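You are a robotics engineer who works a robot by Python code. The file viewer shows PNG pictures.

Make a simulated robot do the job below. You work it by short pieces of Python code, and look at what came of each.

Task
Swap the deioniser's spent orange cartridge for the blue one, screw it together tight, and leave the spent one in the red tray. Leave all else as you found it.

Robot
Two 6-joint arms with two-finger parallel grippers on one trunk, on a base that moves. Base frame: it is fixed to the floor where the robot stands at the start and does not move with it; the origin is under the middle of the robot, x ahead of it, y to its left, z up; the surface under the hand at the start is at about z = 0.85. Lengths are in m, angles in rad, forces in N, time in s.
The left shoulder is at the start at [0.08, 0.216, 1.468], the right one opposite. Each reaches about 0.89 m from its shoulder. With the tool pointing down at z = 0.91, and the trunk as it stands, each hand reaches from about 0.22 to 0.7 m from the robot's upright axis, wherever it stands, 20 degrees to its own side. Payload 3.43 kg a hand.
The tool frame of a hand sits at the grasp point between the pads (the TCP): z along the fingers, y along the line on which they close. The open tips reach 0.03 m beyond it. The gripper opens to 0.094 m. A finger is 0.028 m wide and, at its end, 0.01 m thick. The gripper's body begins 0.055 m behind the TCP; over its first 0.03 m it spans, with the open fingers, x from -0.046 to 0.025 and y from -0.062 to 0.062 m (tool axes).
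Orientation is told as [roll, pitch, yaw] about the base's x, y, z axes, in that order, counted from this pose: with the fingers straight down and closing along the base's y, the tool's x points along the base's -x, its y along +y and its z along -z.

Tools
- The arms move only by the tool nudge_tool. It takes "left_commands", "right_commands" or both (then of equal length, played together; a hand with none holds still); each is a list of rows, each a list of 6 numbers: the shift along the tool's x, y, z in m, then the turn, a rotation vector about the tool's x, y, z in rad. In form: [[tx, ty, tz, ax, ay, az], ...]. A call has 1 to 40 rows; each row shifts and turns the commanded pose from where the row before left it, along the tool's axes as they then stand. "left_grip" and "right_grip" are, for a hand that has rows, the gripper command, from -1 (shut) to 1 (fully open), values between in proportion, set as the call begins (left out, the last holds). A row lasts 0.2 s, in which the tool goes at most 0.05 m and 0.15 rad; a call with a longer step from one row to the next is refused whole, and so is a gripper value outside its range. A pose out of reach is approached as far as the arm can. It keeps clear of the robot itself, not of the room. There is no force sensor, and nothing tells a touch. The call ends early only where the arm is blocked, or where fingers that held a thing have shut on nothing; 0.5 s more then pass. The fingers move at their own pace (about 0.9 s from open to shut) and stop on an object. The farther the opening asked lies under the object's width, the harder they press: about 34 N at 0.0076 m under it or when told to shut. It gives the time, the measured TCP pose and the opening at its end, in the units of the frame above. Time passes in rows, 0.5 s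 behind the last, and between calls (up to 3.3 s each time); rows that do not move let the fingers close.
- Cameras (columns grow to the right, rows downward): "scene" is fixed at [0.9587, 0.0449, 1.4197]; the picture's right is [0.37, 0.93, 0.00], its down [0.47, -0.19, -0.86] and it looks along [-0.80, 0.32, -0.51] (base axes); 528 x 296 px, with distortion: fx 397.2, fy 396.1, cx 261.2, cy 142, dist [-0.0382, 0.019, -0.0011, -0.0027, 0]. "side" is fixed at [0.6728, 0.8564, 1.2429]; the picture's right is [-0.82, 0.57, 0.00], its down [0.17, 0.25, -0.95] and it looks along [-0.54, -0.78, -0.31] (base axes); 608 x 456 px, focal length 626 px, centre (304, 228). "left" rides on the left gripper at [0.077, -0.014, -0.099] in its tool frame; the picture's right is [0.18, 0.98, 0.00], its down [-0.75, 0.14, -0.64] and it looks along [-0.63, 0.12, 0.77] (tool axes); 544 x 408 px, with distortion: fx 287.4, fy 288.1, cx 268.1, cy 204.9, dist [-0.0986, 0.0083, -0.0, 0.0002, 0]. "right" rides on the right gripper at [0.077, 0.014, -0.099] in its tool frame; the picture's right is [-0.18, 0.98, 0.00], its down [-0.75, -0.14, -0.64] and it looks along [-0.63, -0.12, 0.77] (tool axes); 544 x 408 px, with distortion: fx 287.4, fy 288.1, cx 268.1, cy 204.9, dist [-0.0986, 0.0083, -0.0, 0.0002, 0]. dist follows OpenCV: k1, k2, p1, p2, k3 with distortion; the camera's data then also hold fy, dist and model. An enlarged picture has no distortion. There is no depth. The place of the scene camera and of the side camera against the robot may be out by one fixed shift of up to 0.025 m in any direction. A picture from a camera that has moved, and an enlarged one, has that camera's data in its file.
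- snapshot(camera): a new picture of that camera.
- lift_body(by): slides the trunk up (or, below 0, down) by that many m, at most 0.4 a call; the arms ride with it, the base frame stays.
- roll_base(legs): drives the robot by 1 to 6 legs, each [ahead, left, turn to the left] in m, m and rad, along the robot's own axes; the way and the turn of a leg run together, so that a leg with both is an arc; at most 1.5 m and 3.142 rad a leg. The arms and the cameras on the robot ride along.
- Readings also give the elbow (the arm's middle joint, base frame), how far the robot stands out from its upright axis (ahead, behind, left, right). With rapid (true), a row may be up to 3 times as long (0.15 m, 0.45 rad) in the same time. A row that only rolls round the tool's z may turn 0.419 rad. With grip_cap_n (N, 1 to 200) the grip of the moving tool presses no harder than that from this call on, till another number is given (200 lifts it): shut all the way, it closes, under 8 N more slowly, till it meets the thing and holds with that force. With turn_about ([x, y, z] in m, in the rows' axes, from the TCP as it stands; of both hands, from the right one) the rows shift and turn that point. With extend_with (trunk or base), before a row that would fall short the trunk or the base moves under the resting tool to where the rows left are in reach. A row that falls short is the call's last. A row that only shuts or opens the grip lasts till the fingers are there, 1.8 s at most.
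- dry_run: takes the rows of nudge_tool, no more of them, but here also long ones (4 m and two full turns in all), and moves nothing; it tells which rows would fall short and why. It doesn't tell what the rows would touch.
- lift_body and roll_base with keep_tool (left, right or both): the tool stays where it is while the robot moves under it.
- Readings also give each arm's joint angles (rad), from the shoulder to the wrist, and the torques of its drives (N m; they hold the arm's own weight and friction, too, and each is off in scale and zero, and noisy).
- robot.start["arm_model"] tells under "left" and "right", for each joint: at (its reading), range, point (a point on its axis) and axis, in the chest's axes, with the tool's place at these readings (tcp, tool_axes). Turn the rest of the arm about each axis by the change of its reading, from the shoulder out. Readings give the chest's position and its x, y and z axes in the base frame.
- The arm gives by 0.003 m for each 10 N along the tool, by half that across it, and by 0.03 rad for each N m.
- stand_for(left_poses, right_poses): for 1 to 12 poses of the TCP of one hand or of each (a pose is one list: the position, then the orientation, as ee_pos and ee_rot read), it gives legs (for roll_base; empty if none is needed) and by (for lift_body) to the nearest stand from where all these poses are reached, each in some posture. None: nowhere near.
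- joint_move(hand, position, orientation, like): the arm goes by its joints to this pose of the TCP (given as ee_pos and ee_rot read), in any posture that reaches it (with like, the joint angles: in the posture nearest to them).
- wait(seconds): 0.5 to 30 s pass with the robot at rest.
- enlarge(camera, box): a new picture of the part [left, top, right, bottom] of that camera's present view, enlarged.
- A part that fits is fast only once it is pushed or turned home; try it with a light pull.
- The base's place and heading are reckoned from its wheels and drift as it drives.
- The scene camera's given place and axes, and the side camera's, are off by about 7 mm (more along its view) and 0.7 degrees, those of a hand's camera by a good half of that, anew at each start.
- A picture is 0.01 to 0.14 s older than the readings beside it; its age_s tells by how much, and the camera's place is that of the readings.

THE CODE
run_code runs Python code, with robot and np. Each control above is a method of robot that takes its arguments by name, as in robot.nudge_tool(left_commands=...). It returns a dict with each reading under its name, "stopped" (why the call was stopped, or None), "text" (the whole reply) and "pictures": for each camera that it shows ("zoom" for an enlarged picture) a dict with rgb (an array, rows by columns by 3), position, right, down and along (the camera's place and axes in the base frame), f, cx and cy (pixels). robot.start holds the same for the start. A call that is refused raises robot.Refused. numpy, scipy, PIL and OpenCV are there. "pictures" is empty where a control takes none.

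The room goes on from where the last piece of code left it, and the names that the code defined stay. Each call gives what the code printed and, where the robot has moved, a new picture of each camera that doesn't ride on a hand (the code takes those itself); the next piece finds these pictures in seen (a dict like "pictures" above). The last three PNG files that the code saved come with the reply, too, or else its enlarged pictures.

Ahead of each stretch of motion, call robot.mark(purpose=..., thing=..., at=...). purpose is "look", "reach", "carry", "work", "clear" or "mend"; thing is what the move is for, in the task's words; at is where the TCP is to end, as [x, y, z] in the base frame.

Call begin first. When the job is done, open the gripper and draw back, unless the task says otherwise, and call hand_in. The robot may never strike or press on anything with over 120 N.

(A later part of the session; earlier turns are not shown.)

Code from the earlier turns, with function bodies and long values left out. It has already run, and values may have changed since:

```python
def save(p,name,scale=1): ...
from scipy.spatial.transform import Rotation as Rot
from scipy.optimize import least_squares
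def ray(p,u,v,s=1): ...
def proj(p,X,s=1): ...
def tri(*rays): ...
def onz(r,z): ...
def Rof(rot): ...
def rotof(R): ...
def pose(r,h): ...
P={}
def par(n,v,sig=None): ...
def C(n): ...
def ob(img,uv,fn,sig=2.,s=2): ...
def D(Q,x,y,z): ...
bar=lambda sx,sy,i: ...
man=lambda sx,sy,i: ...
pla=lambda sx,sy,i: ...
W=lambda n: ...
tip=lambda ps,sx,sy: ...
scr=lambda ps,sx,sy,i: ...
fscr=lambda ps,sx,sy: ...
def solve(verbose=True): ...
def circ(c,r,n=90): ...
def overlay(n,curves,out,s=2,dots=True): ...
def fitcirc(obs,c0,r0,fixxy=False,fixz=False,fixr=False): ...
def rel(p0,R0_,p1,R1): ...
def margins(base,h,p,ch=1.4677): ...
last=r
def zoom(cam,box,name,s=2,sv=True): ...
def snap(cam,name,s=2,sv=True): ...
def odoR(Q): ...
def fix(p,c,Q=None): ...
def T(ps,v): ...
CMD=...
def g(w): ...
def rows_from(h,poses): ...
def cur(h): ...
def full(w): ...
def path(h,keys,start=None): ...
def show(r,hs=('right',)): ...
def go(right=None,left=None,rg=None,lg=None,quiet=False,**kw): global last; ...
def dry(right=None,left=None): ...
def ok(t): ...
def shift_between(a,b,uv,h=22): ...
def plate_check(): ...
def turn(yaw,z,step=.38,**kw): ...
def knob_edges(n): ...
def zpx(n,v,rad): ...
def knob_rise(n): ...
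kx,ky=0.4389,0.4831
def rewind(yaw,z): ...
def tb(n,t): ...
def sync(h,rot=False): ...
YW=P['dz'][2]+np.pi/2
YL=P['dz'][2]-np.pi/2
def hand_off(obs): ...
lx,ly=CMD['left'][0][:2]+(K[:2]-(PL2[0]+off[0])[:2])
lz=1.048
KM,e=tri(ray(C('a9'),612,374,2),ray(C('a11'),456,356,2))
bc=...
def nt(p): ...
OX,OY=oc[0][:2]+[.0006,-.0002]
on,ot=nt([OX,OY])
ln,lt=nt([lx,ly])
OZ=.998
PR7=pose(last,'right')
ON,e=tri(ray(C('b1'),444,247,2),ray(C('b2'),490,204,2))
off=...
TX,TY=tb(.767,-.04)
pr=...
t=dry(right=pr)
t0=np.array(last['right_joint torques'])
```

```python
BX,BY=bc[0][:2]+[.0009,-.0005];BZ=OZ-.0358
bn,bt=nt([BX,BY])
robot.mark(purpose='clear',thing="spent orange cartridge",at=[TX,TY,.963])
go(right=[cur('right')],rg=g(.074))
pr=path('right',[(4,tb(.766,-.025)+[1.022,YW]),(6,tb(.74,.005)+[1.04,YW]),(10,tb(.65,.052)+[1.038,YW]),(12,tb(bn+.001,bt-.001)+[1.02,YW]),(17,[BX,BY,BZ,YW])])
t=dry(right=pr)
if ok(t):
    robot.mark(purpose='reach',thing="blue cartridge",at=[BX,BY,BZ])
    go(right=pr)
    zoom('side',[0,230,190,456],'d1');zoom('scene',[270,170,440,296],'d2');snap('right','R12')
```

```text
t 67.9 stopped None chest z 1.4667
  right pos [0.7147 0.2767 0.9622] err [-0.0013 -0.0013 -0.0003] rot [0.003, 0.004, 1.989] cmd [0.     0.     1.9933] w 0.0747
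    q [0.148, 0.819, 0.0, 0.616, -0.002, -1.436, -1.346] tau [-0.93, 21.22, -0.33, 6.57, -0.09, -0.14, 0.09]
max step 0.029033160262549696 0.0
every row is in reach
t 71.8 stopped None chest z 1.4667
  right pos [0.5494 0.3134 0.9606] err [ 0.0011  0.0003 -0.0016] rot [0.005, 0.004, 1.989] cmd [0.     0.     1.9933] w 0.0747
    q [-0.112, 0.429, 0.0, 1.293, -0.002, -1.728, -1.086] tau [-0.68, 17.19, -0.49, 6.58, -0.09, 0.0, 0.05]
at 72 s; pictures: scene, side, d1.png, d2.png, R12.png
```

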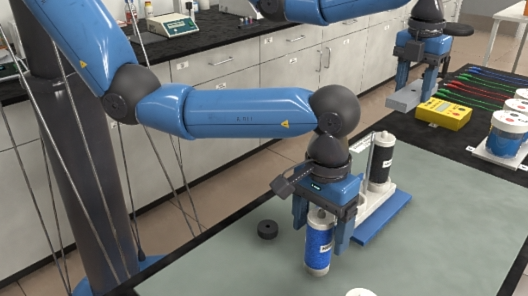

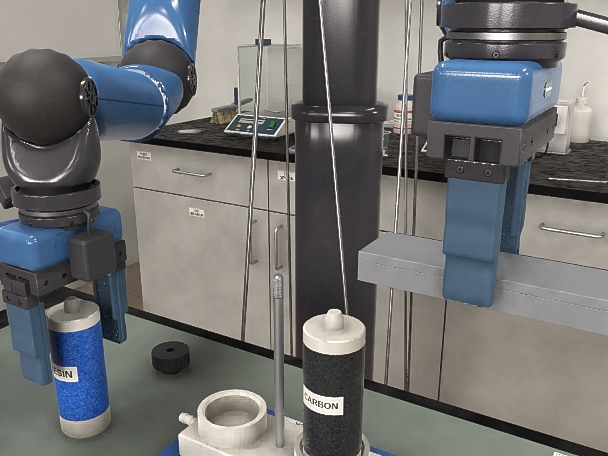

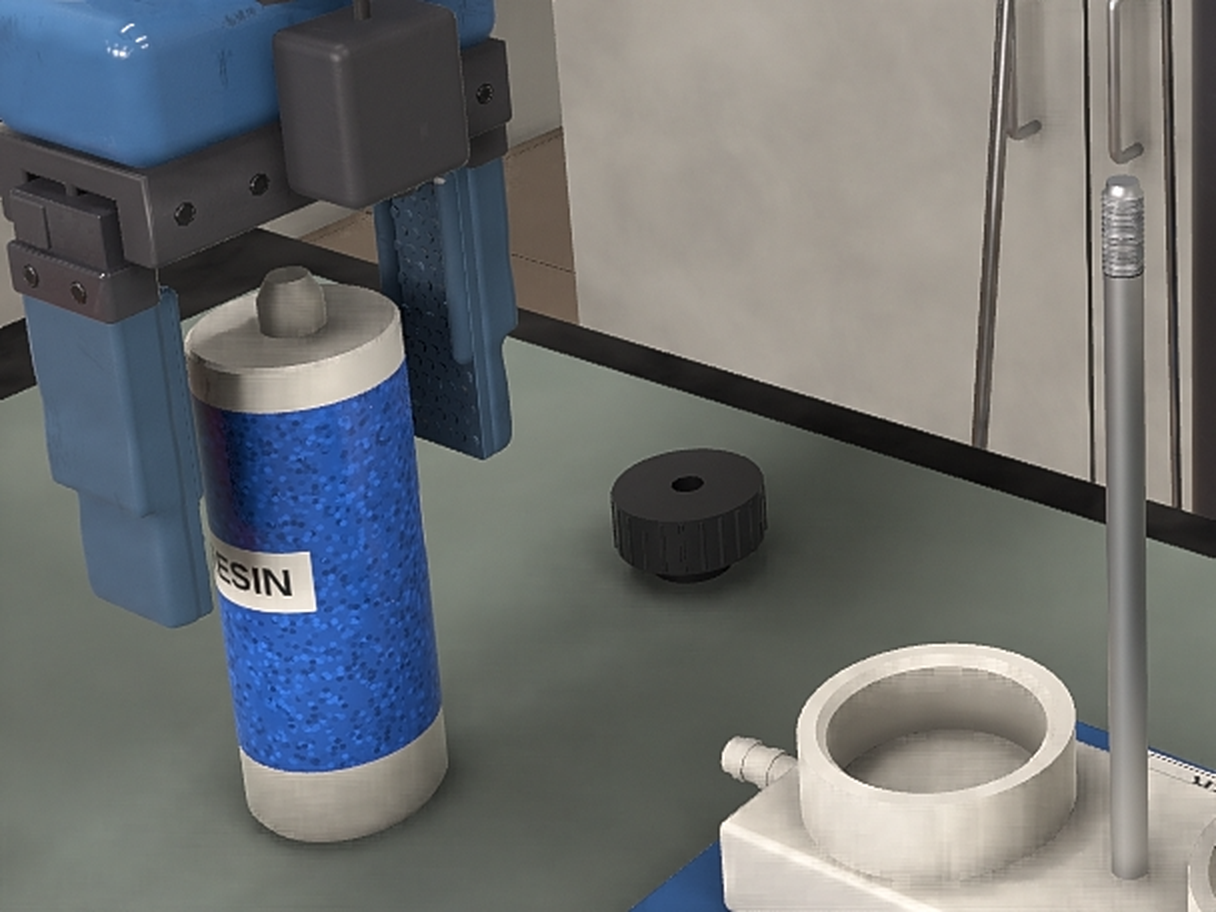

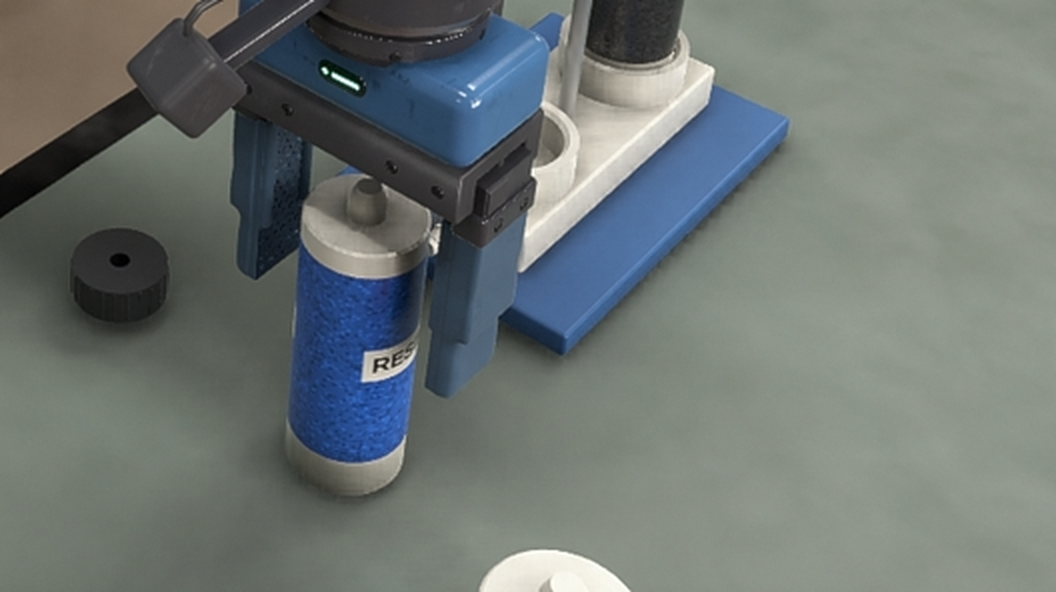

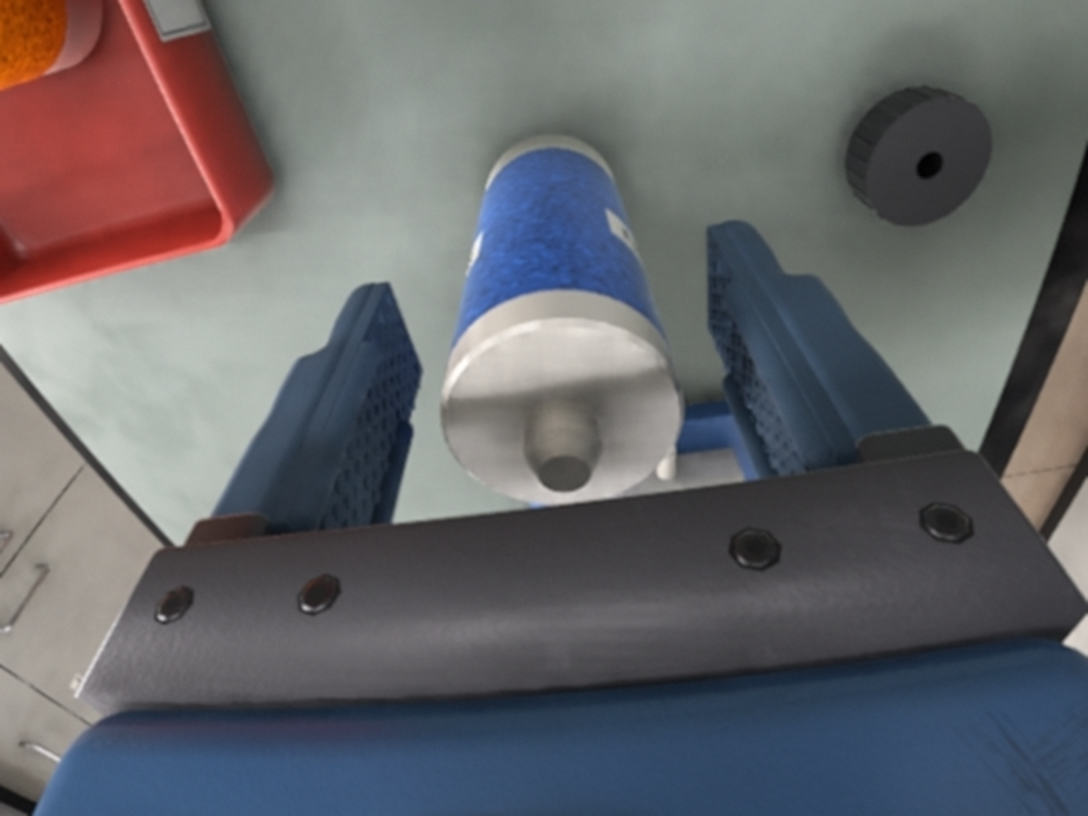

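```python
robot.mark(purpose='reach',thing="blue cartridge",at=[BX,BY,BZ])
go(right=[cur('right')],rg=-1)
pr=path('right',[(3,[BX,BY,1.0,YW]),(6,tb(.62,.10)+[1.036,YW]),(11,tb(on+.001,ot-.012)+[1.038,YW]),(13,[OX,OY,1.033,YW]),(16,[OX,OY,OZ+.024,YW])])
t=dry(right=pr)
if ok(t) and .04<last['right_grip_width']<.048:
    robot.mark(purpose='carry',thing="blue cartridge",at=[OX,OY,OZ])
    go(right=pr)
    zoom('side',[170,350,300,456],'e1');zoom('scene',[315,175,403,224],'e2');snap('right','R13')
```

```text
t 73.0 stopped None chest z 1.4667
  right pos [0.5494 0.3124 0.9617] err [ 0.0011 -0.0007 -0.0005] rot [0.0, -0.002, 1.992] cmd [0.     0.     1.9933] w 0.0447
    q [-0.11, 0.424, 0.0, 1.302, 0.002, -1.726, -1.089] tau [-0.58, 17.07, -0.46, 6.98, -0.12, -0.14, 0.08]
max step 0.02460200399303116 0.0
every row is in reach
t 76.7 stopped None chest z 1.4677
  right pos [0.4599 0.4388 1.0198] err [ 0.0017 -0.0005 -0.0022] rot [0.0, -0.001, 1.991] cmd [0.     0.     1.9933] w 0.0447
    q [-0.375, 0.644, 0.0, 1.124, 0.0, -1.766, -0.822] tau [-0.42, 20.51, -0.26, 7.61, -0.1, 0.01, 0.07]
at 77 s; pictures: scene, side, e1.png, e2.png, R13.png
```

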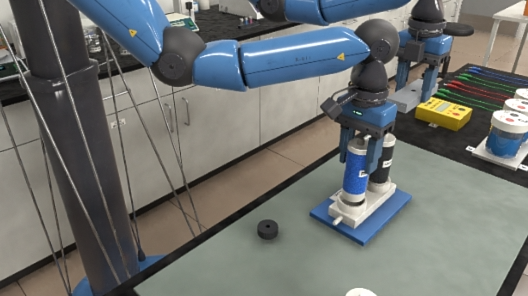

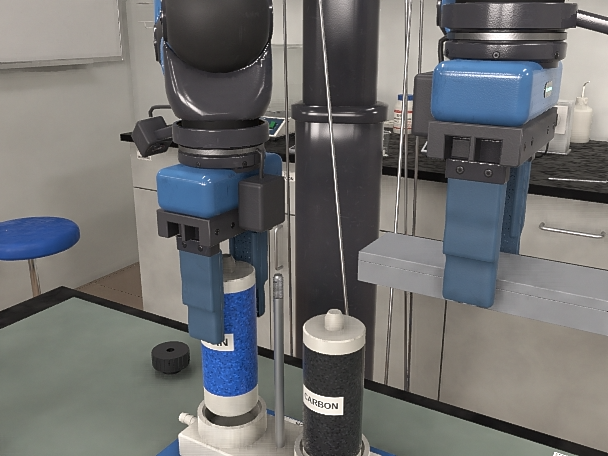

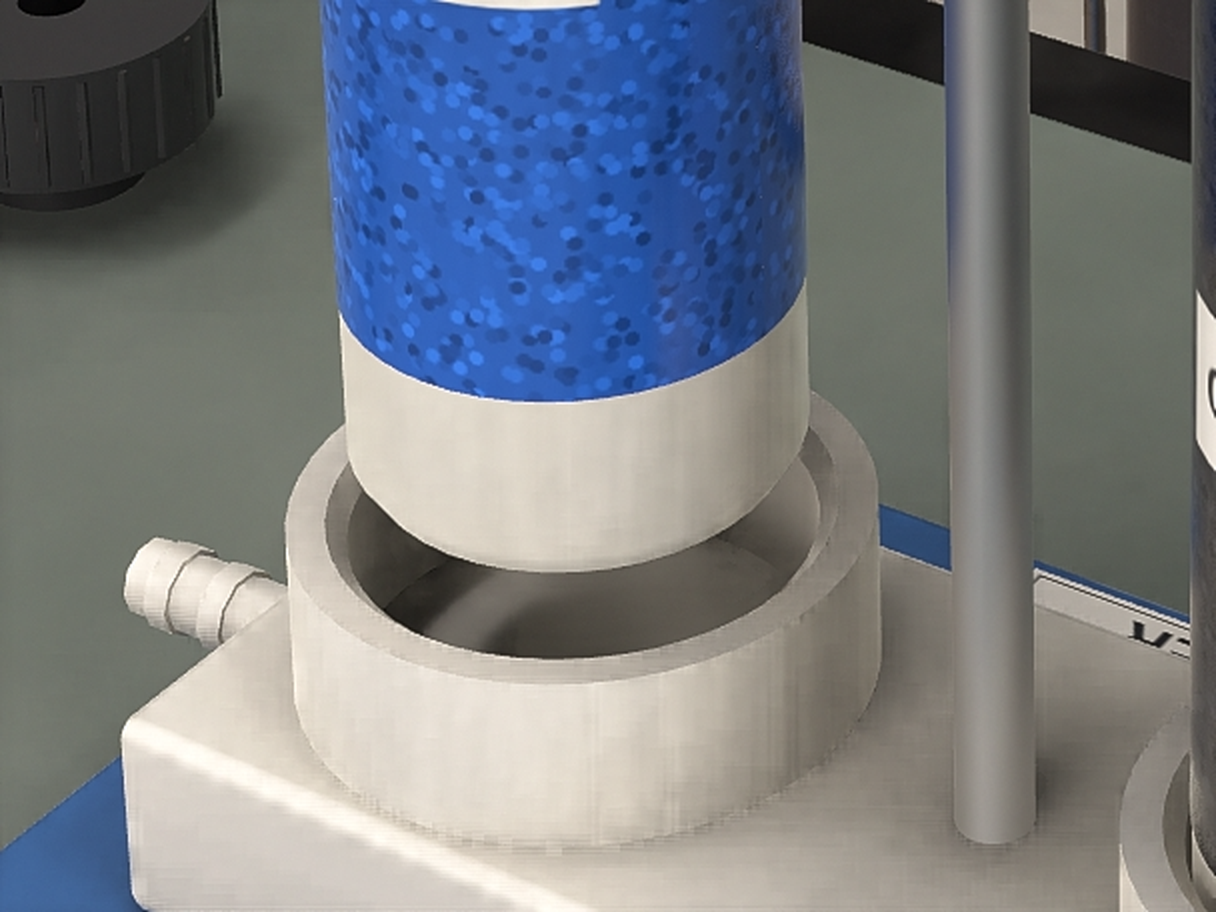

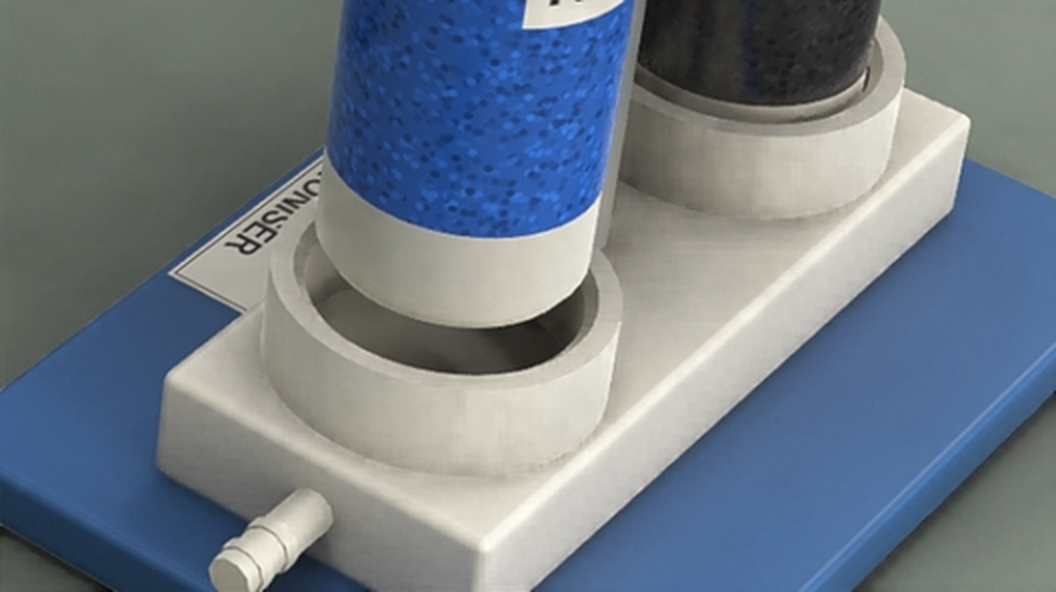

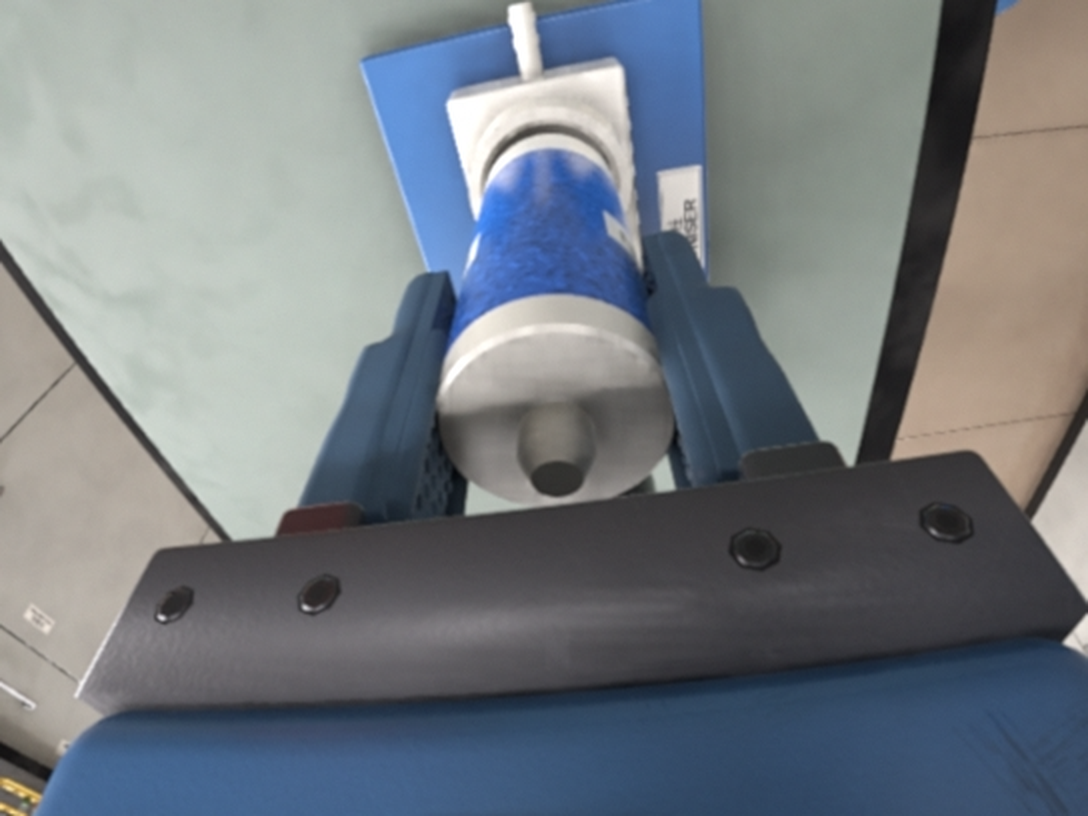

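```python
bl=fitcirc([('e1',[(340,313),(400,370),(480,395),(560,402),(660,389),(750,347),(805,280)]),('e2',[(324,150),(360,195),(420,227),(490,237),(555,227),(600,195)])],[OX,OY,.936],.0228);print(bl)
ol=fitcirc([('zs3',[(314,190),(350,223),(415,238),(470,228),(497,200)]),('zd1',[(306,730),(350,768),(415,778),(480,763),(522,720)])],[OX,OY,.914],.023);print(ol)
sk=fitcirc([('e1',[(286,535),(310,460),(400,656),(555,684),(720,654),(878,490),(845,420)]),('e2',[(268,265),(330,354),(460,392),(570,369),(622,300)])],[OX,OY,.911],.029);print(sk)
d=sk[0][:2]-bl[0][:2];dz=ol[0][2]-bl[0][2];print(d,dz)
assert np.linalg.norm(d)<.003
c=cur('right');IX,IY=c[:2]+d;IZ=c[2]+dz-.0025
robot.mark(purpose='carry',thing="blue cartridge",at=[IX,IY,IZ+.0025])
go(right=path('right',[(2,[IX,IY,c[2]-.004,YW]),(8,[IX,IY,IZ,YW])]))
plate_check();zoom('side',[170,350,300,456],'e3');zoom('scene',[315,175,403,224],'e4');zoom('side',[140,220,400,456],'e5')
```

```text
(array([0.4584, 0.4399, 0.9385]), np.float64(0.02277107063090533), 1.27)
(array([0.4581, 0.4398, 0.914 ]), np.float64(0.02292367462520181), 0.93)
(array([0.4582, 0.4395, 0.9117]), np.float64(0.028860237249835042), 1.71)
[-0.0002 -0.0004] -0.024437146784037522
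t 78.5 stopped None chest z 1.4685
  right pos [0.4592 0.4403 0.9966] err [0.0012 0.0014 0.0015] rot [0.0, -0.002, 1.992] cmd [0.     0.     1.9933] w 0.0447
    q [-0.375, 0.642, 0.0, 1.051, 0.002, -1.689, -0.822] tau [-0.24, 18.79, -0.5, 6.87, -0.17, -0.05, 0.08]
plate shift px (0.5mm each) (0, 0, 0.98) (0, 0, 0.99)
at 79 s; pictures: scene, side, e3.png, e4.png, e5.png
```

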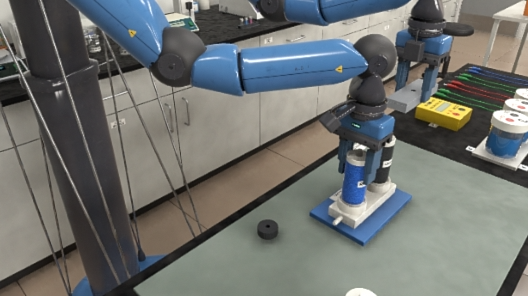

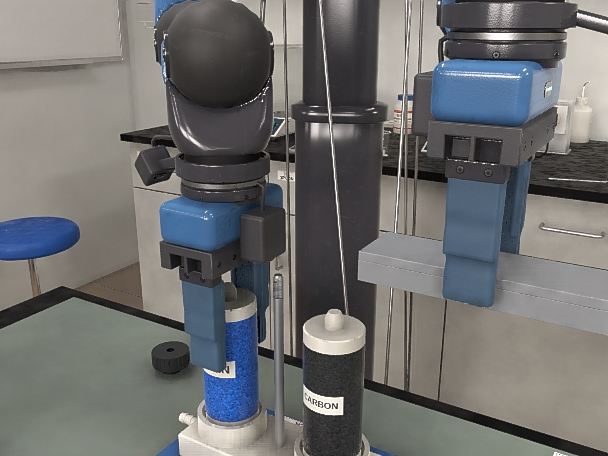

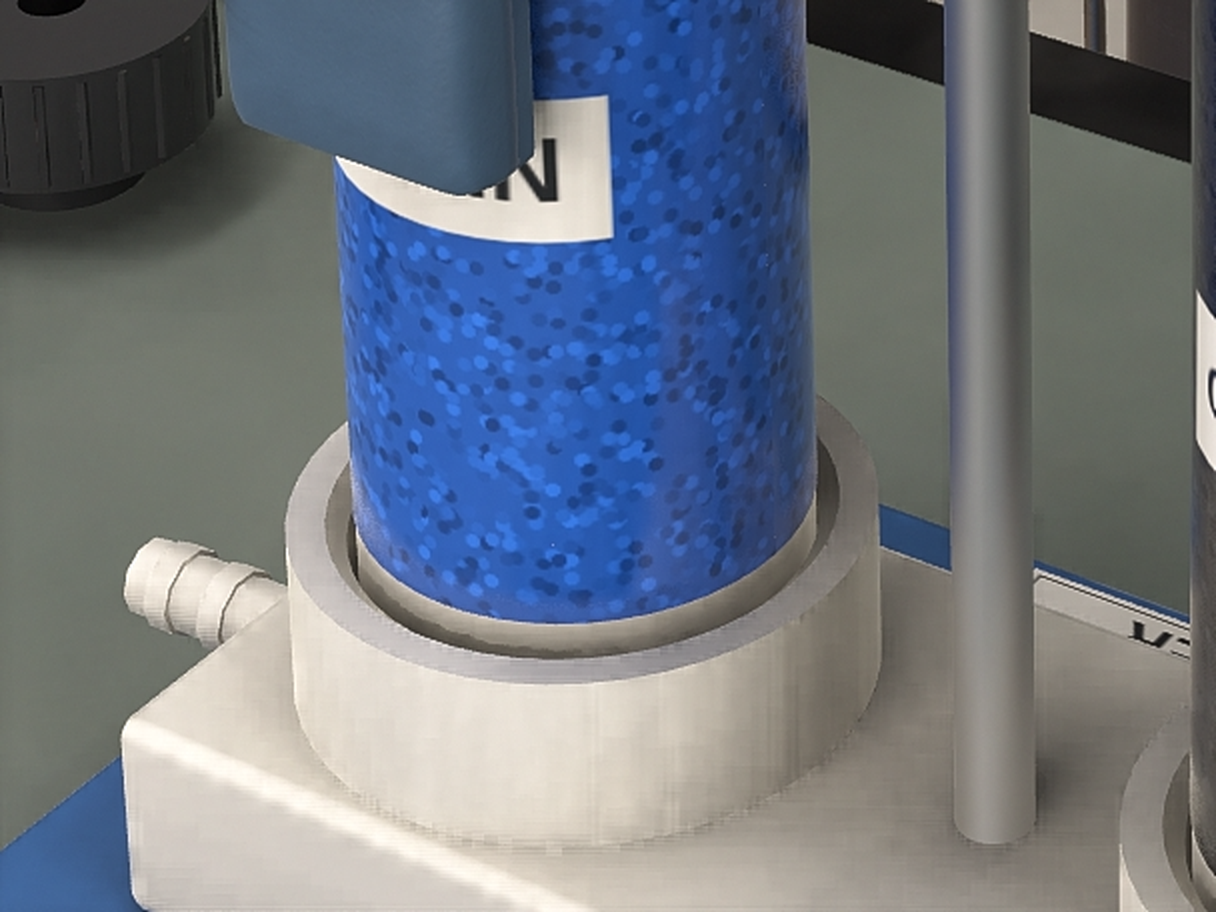

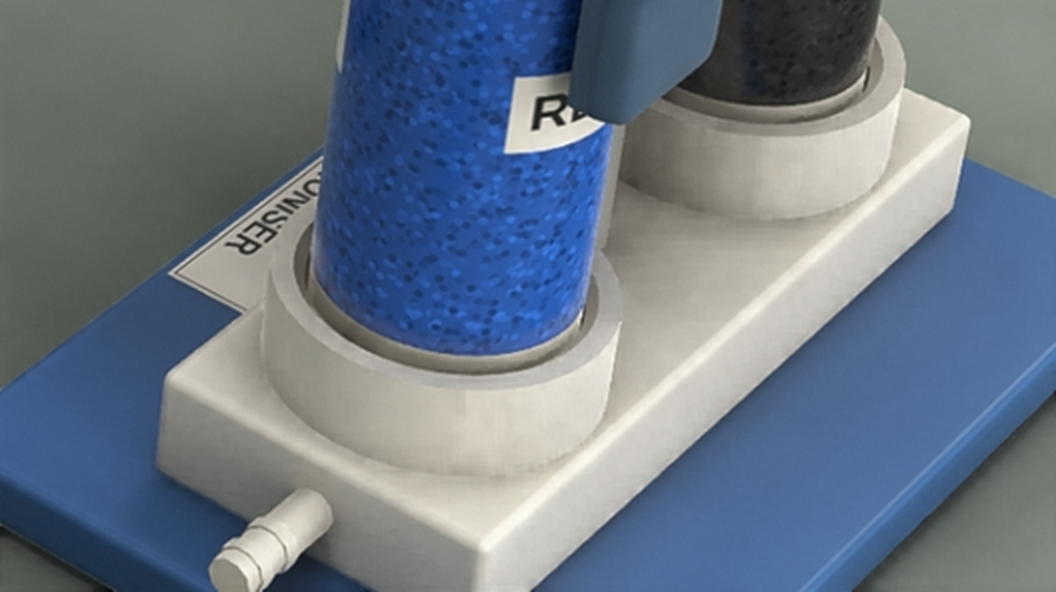

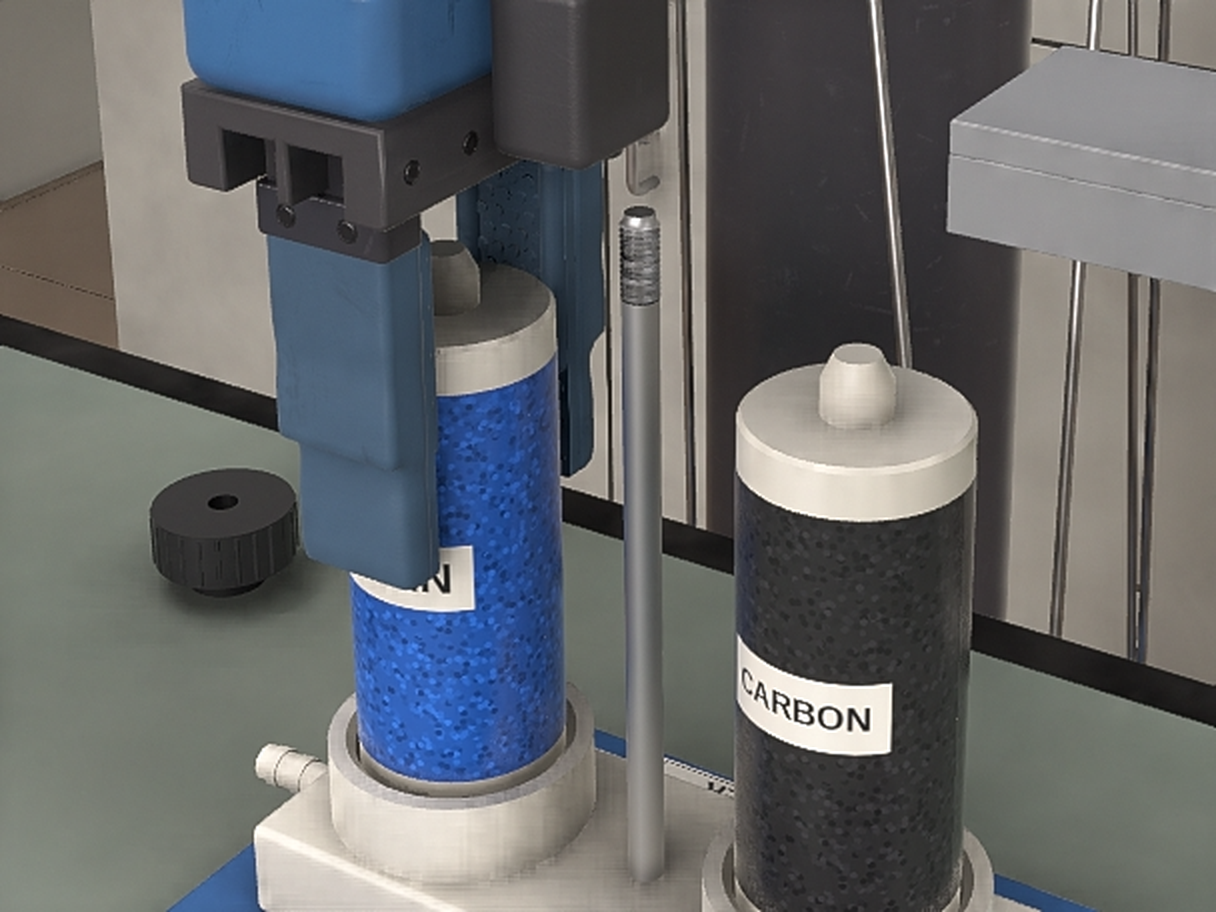

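```python
robot.mark(purpose='clear',thing="blue cartridge",at=[IX,IY,IZ])
go(right=[cur('right')],rg=g(.068))
CMD['right'][0]=CMD['right'][0]+np.clip(np.array(last['right_ee_pos'])-CMD['right'][0],-.002,.002)*.8
GX,GY,GZ=KM+[.0011,-.001,.0113];YK=2.8
pr=path('right',[(4,tb(on,.16)+[1.0,YW]),(7,tb(.575,.11)+[.99,YW+.2]),(12,tb(*(nt([GX,GY])+[.006,.004]))+[.94,YK-.1]),(14,[GX,GY,.92,YK]),(18,[GX,GY,GZ,YK])])
pl=path('left',[(3,tb(ln,lt+.145)+[lz+.05,YL]),(12,tb(ln,lt+.015)+[lz+.048,YL]),(15,[lx,ly,lz+.042,YL]),(18,[lx,ly,lz+.035,YL])])
t=dry(right=pr,left=pl)
if ok(t):
    robot.mark(purpose='carry',thing="deioniser's head bar",at=[lx,ly,lz])
    go(right=pr,left=pl)
    zoom('side',[170,205,395,355],'f1');zoom('scene',[325,105,420,170],'f2');snap('right','R14');snap('left','L5',sv=False)
```

```text
t 79.3 stopped None chest z 1.467
  right pos [0.4591 0.4391 0.9945] err [ 0.0011  0.0002 -0.0006] rot [0.0, -0.002, 1.992] cmd [0.     0.     1.9933] w 0.0685
    q [-0.375, 0.639, 0.0, 1.052, 0.002, -1.688, -0.822] tau [-0.77, 20.08, -0.22, 6.45, -0.01, -0.14, 0.09]
max step 0.020729226700021836 0.1156669807205901
max step 0.019230136532023663 0.0
every row is in reach
t 83.3 stopped None chest z 1.467
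  right pos [0.4393 0.2648 0.8929] err [-0.0013  0.0002  0.0001] rot [0.005, 0.001, 2.797] cmd [0.  0.  2.8] w 0.0685
    q [-0.251, 0.127, 0.0, 1.51, -0.002, -1.642, -1.754] tau [-0.56, 11.57, -0.46, 7.01, -0.06, -0.07, 0.07]
  left pos [0.44   0.4809 1.0832] err [ 0.0009 -0.0006  0.0002] rot [0.0, -0.001, -1.146] cmd [ 0.      0.     -1.1482] w 0.046
    q [-0.319, 0.698, 0.0, 1.225, 0.0, -1.923, -1.62] tau [-0.28, 14.54, -0.71, 6.03, 0.0, -0.01, 0.05]
at 83 s; pictures: scene, side, f1.png, f2.png, R14.png
```

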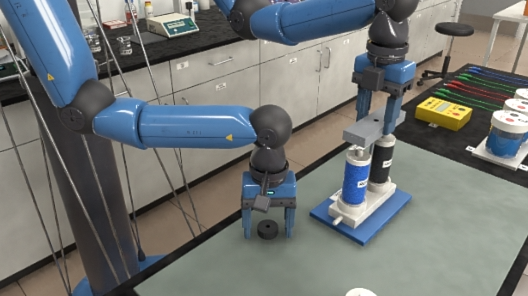

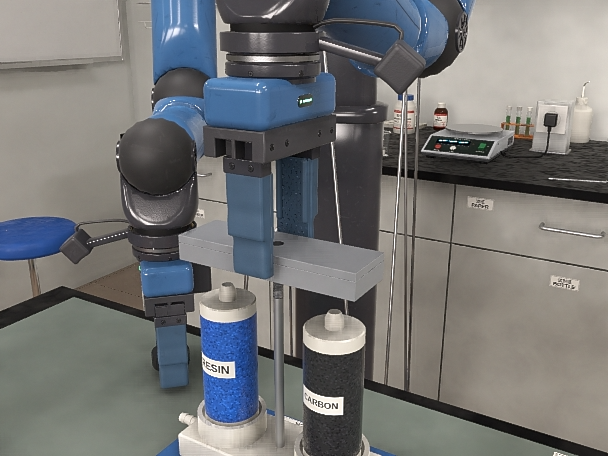

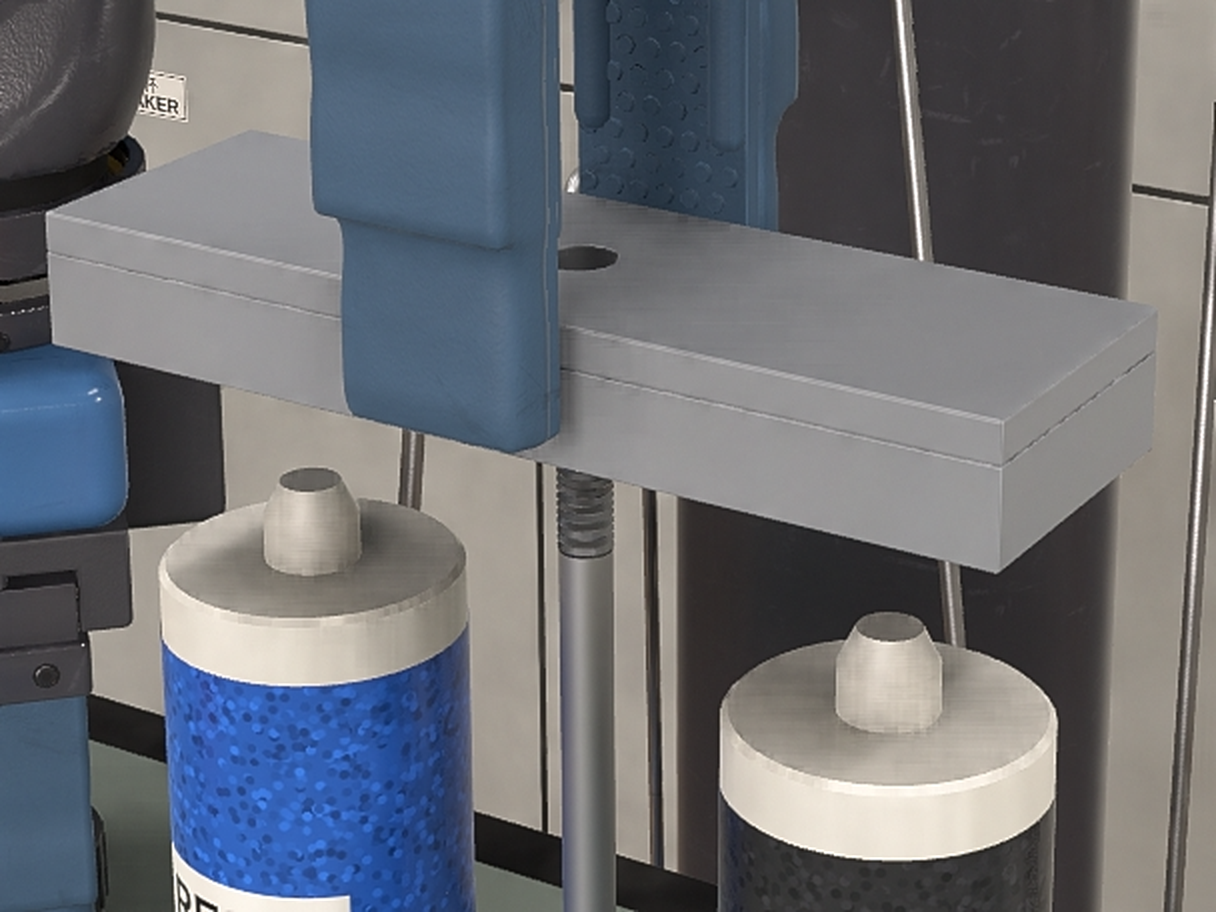

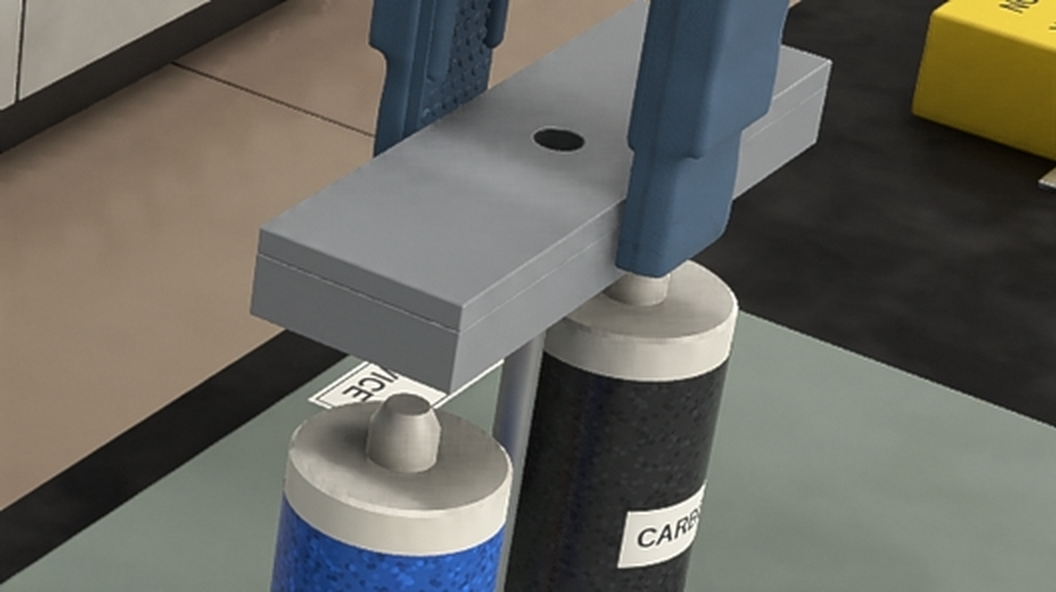

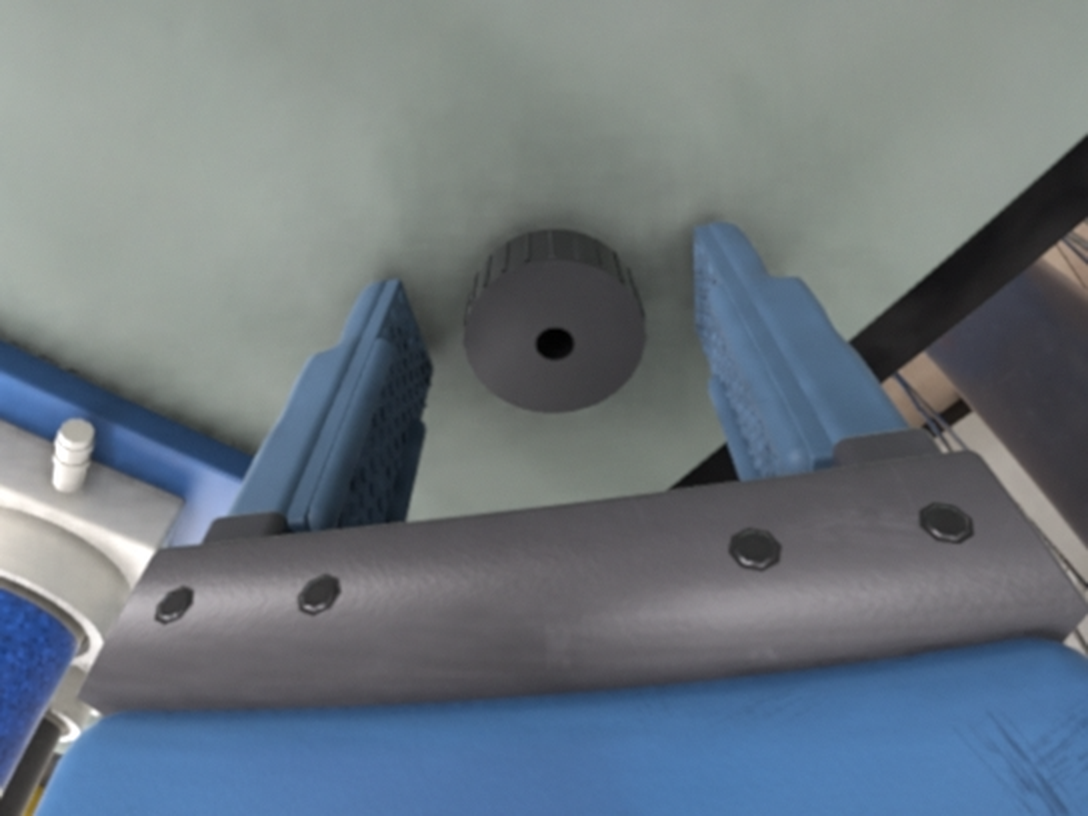

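```python
obs=[('f1',(47,211),bar(1,-1,0)),('f1',(250,130),bar(-1,-1,0)),('f1',(1003,421),bar(1,1,0)),('f1',(1158,307),bar(-1,1,0)),('f1',(999,573),bar(1,1,1)),('f1',(53,344),bar(1,-1,1)),('f2',(261,229),bar(-1,-1,0)),('f2',(462,306),bar(1,-1,0)),('f2',(832,61),bar(1,1,0)),('f2',(451,394),bar(1,-1,1)),('f2',(559,139),lambda Q:D(Q,0,0,Q['bar'][2]))]
c0=D(P,0,0,P['bar'][2])
so=least_squares(lambda d:np.concatenate([proj(C(n),c0+Rot.from_rotvec(d[3:]).apply(f(P)-c0)+d[:3],2)[0]-uv for n,uv,f in obs]),np.zeros(6),x_scale=1e-3);print(so.x,np.std(so.fun))
print('blue nipple',tri(ray(C('f1'),310,479,2),ray(C('f2'),407,405,2)),ON)
d=so.x;assert np.linalg.norm(d[:2])<.003 and np.abs(d[3:]).max()<.02
c=cur('left');ex,ey,ez=c[:3]-d[:3];ez-=.002;YL2=YL-d[5]
robot.mark(purpose='carry',thing="deioniser's head bar",at=[ex,ey,ez+.002])
pl=path('left',[(2,[ex,ey,c[2]-.004,YL2]),(10,[ex,ey,ez,YL2])])
go(left=pl,right=[cur('right')]*len(pl),rg=-1)
plate_check();zoom('side',[170,235,395,365],'g1');zoom('scene',[325,115,415,170],'g2');snap('right','R15')
print([shift_between('zd3','g1',uv,18) for uv in[(999,590),(1135,455),(994,715)]],[shift_between('zs2','g2',uv,18) for uv in[(447,445),(225,345)]])
```

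```text
[ 0.0002 -0.0001  0.0352  0.0024 -0.0052 -0.0016] 1.1254572782979724
blue nipple (array([0.4581, 0.4396, 1.0259]), [0.0, 0.0]) [0.4576 0.4387 1.0258]
t 85.7 stopped None chest z 1.4689
  right pos [0.4387 0.2641 0.892 ] err [-0.0019 -0.0005 -0.0008] rot [0.003, 0.003, 2.798] cmd [0.  0.  2.8] w 0.0384
    q [-0.253, 0.126, 0.0, 1.513, -0.002, -1.639, -1.752] tau [-0.66, 11.31, -0.51, 6.38, -0.1, 0.0, 0.1]
  left pos [0.4399 0.4822 1.0493] err [0.0011 0.0006 0.0035] rot [0.0, 0.001, -1.146] cmd [ 0.      0.     -1.1466] w 0.046
    q [-0.319, 0.679, 0.0, 1.148, -0.002, -1.827, -1.62] tau [-0.67, 13.18, -0.39, 4.93, -0.03, 0.41, 0.12]
plate shift px (0.5mm each) (0, 0, 0.99) (0, 0, 1.0)
[(-314, -1, 0.67), (-213, 192, 0.89), (0, 0, 0.99)] [(1, 0, 0.94), (1, 0, 0.98)]
at 86 s; pictures: scene, side, g1.png, g2.png, R15.png
```

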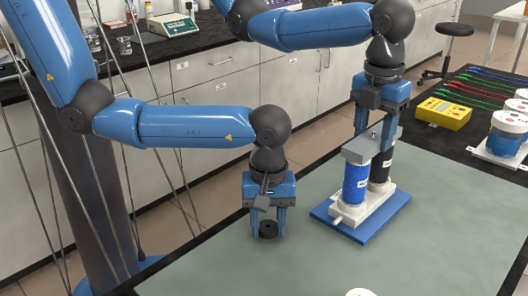

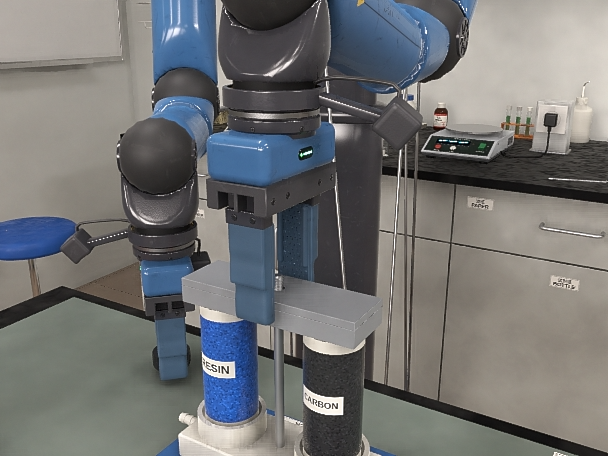

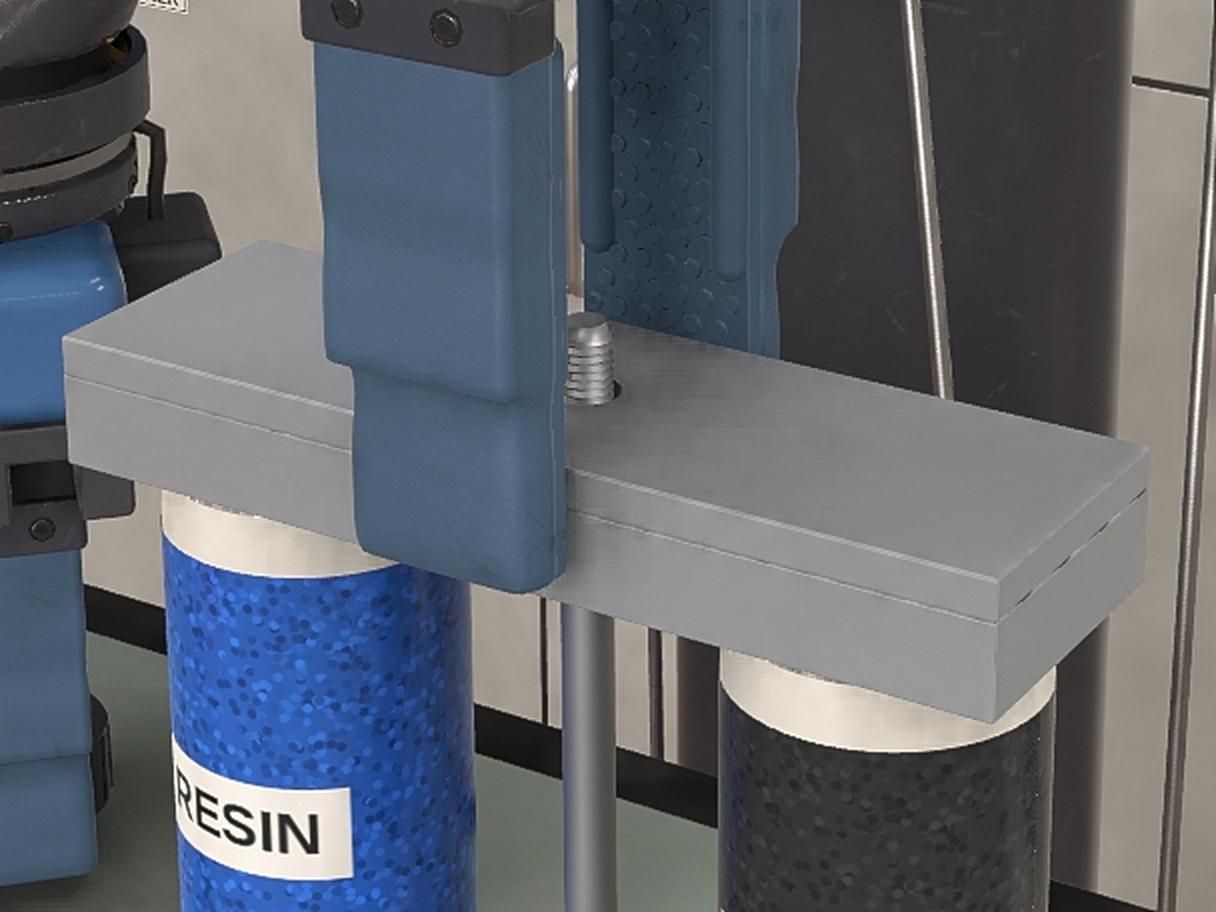

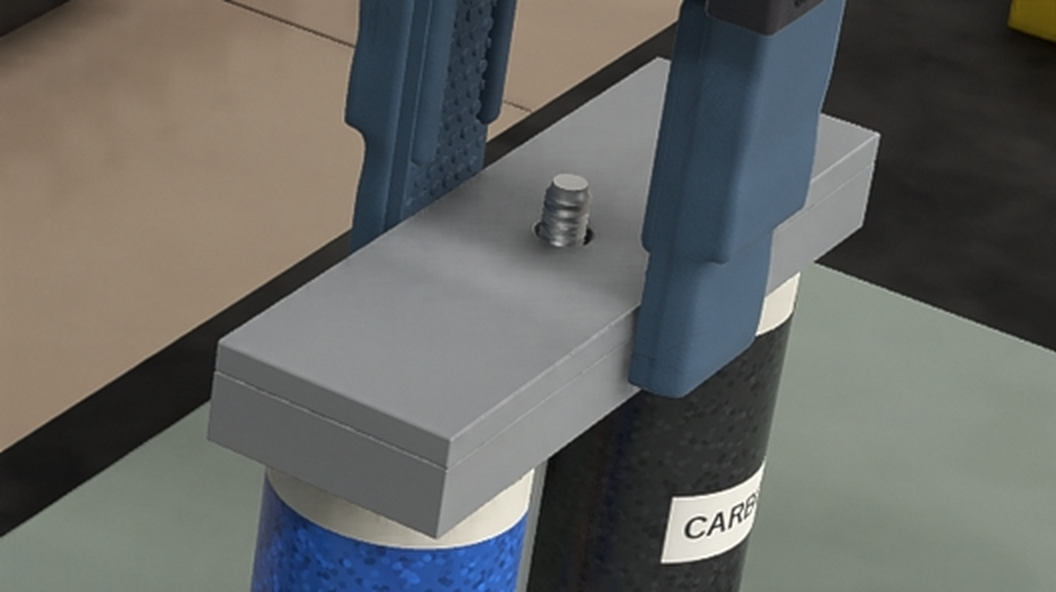

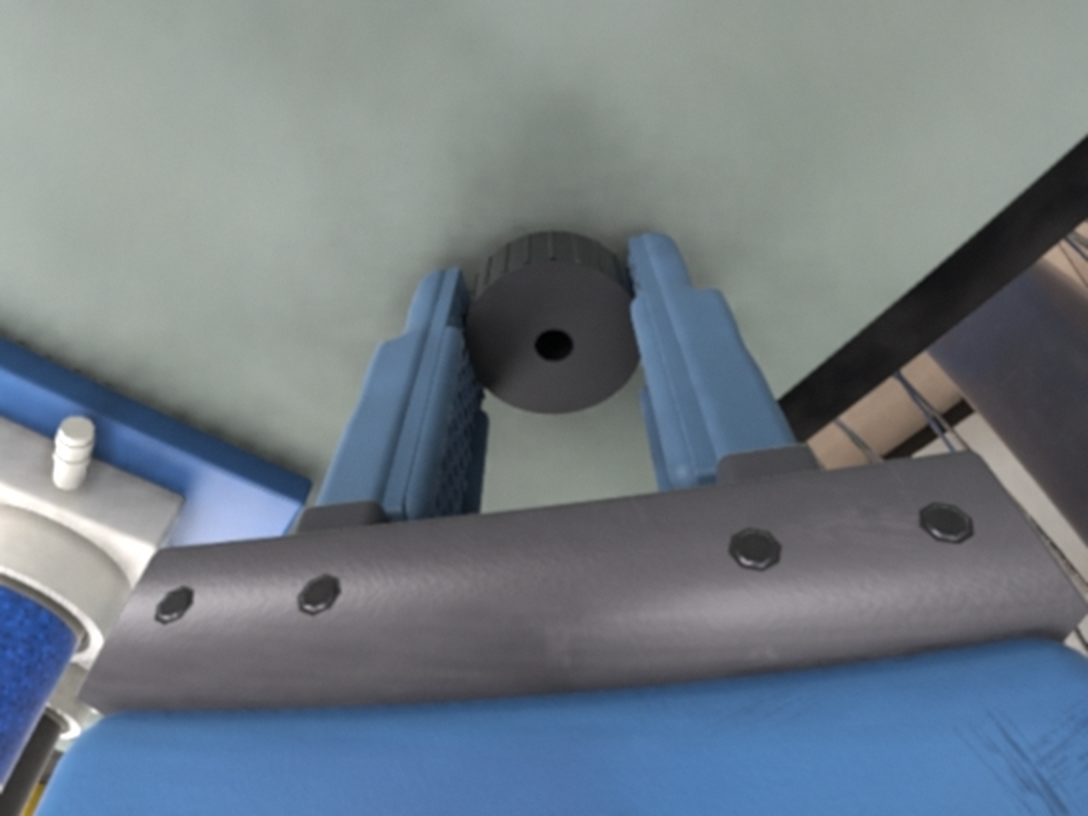

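```python
robot.mark(purpose='clear',thing="deioniser's head bar",at=tb(.55,.51)+[1.09])
go(left=[cur('left')],lg=g(.075))
CMD['right'][0]=CMD['right'][0]+np.array([-.001,0,0])
pl=path('left',[(4,tb(ln,lt+.02)+[1.088,YL]),(7,tb(ln-.005,lt+.10)+[1.095,YL]),(12,tb(.555,.495)+[1.09,YL]),(14,tb(.55,.51)+[1.09,YL]),(21,tb(.55,.51)+[1.09,YL])])
pr=path('right',[(4,tb(.515,.063)+[.95,YK+.15]),(9,tb(.565,.09)+[1.03,YK+.65]),(13,tb(.603,.15)+[1.075,YK+1.05]),(18,[kx,ky,1.092,4.12]),(21,[kx,ky,1.0835,4.12])])
t=dry(right=pr,left=pl)
if ok(t):
    robot.mark(purpose='carry',thing="deioniser's screw knob",at=[kx,ky,1.074])
    go(right=pr,left=pl,lg=1)
    zoom('side',[230,220,330,300],'h1');zoom('scene',[330,100,418,150],'h2');snap('right','R16')
```

```text
t 86.7 stopped None chest z 1.4688
  left pos [0.4392 0.4816 1.0468] err [ 0.0004 -0.      0.001 ] rot [0.0, 0.001, -1.146] cmd [ 0.      0.     -1.1466] w 0.0748
    q [-0.319, 0.677, 0.0, 1.145, -0.002, -1.822, -1.62] tau [-0.35, 13.96, -0.62, 5.93, -0.04, 0.14, 0.08]
max step 0.029174306530921186 0.11483443708609233
max step 0.03349293163302536 0.000605524354838656
every row is in reach
t 91.3 stopped None chest z 1.4674
  right pos [0.4398 0.4821 1.083 ] err [ 0.0009 -0.001  -0.0005] rot [-0.003, 0.003, -2.166] cmd [0.   0.   4.12] w 0.0384
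    q [-0.435, 0.787, 0.0, 1.056, 0.003, -1.838, -2.89] tau [-0.96, 21.48, -0.54, 7.03, -0.09, -0.08, 0.08]
  left pos [0.2931 0.6898 1.0901] err [ 0.0006 -0.0009  0.0001] rot [0.0, -0.001, -1.146] cmd [ 0.      0.     -1.1482] w 0.0943
    q [0.122, 0.773, 0.0, 1.105, -0.002, -1.878, -2.061] tau [-0.26, 15.05, -0.54, 5.66, -0.03, 0.18, 0.03]
at 91 s; pictures: scene, side, h1.png, h2.png, R16.png
```

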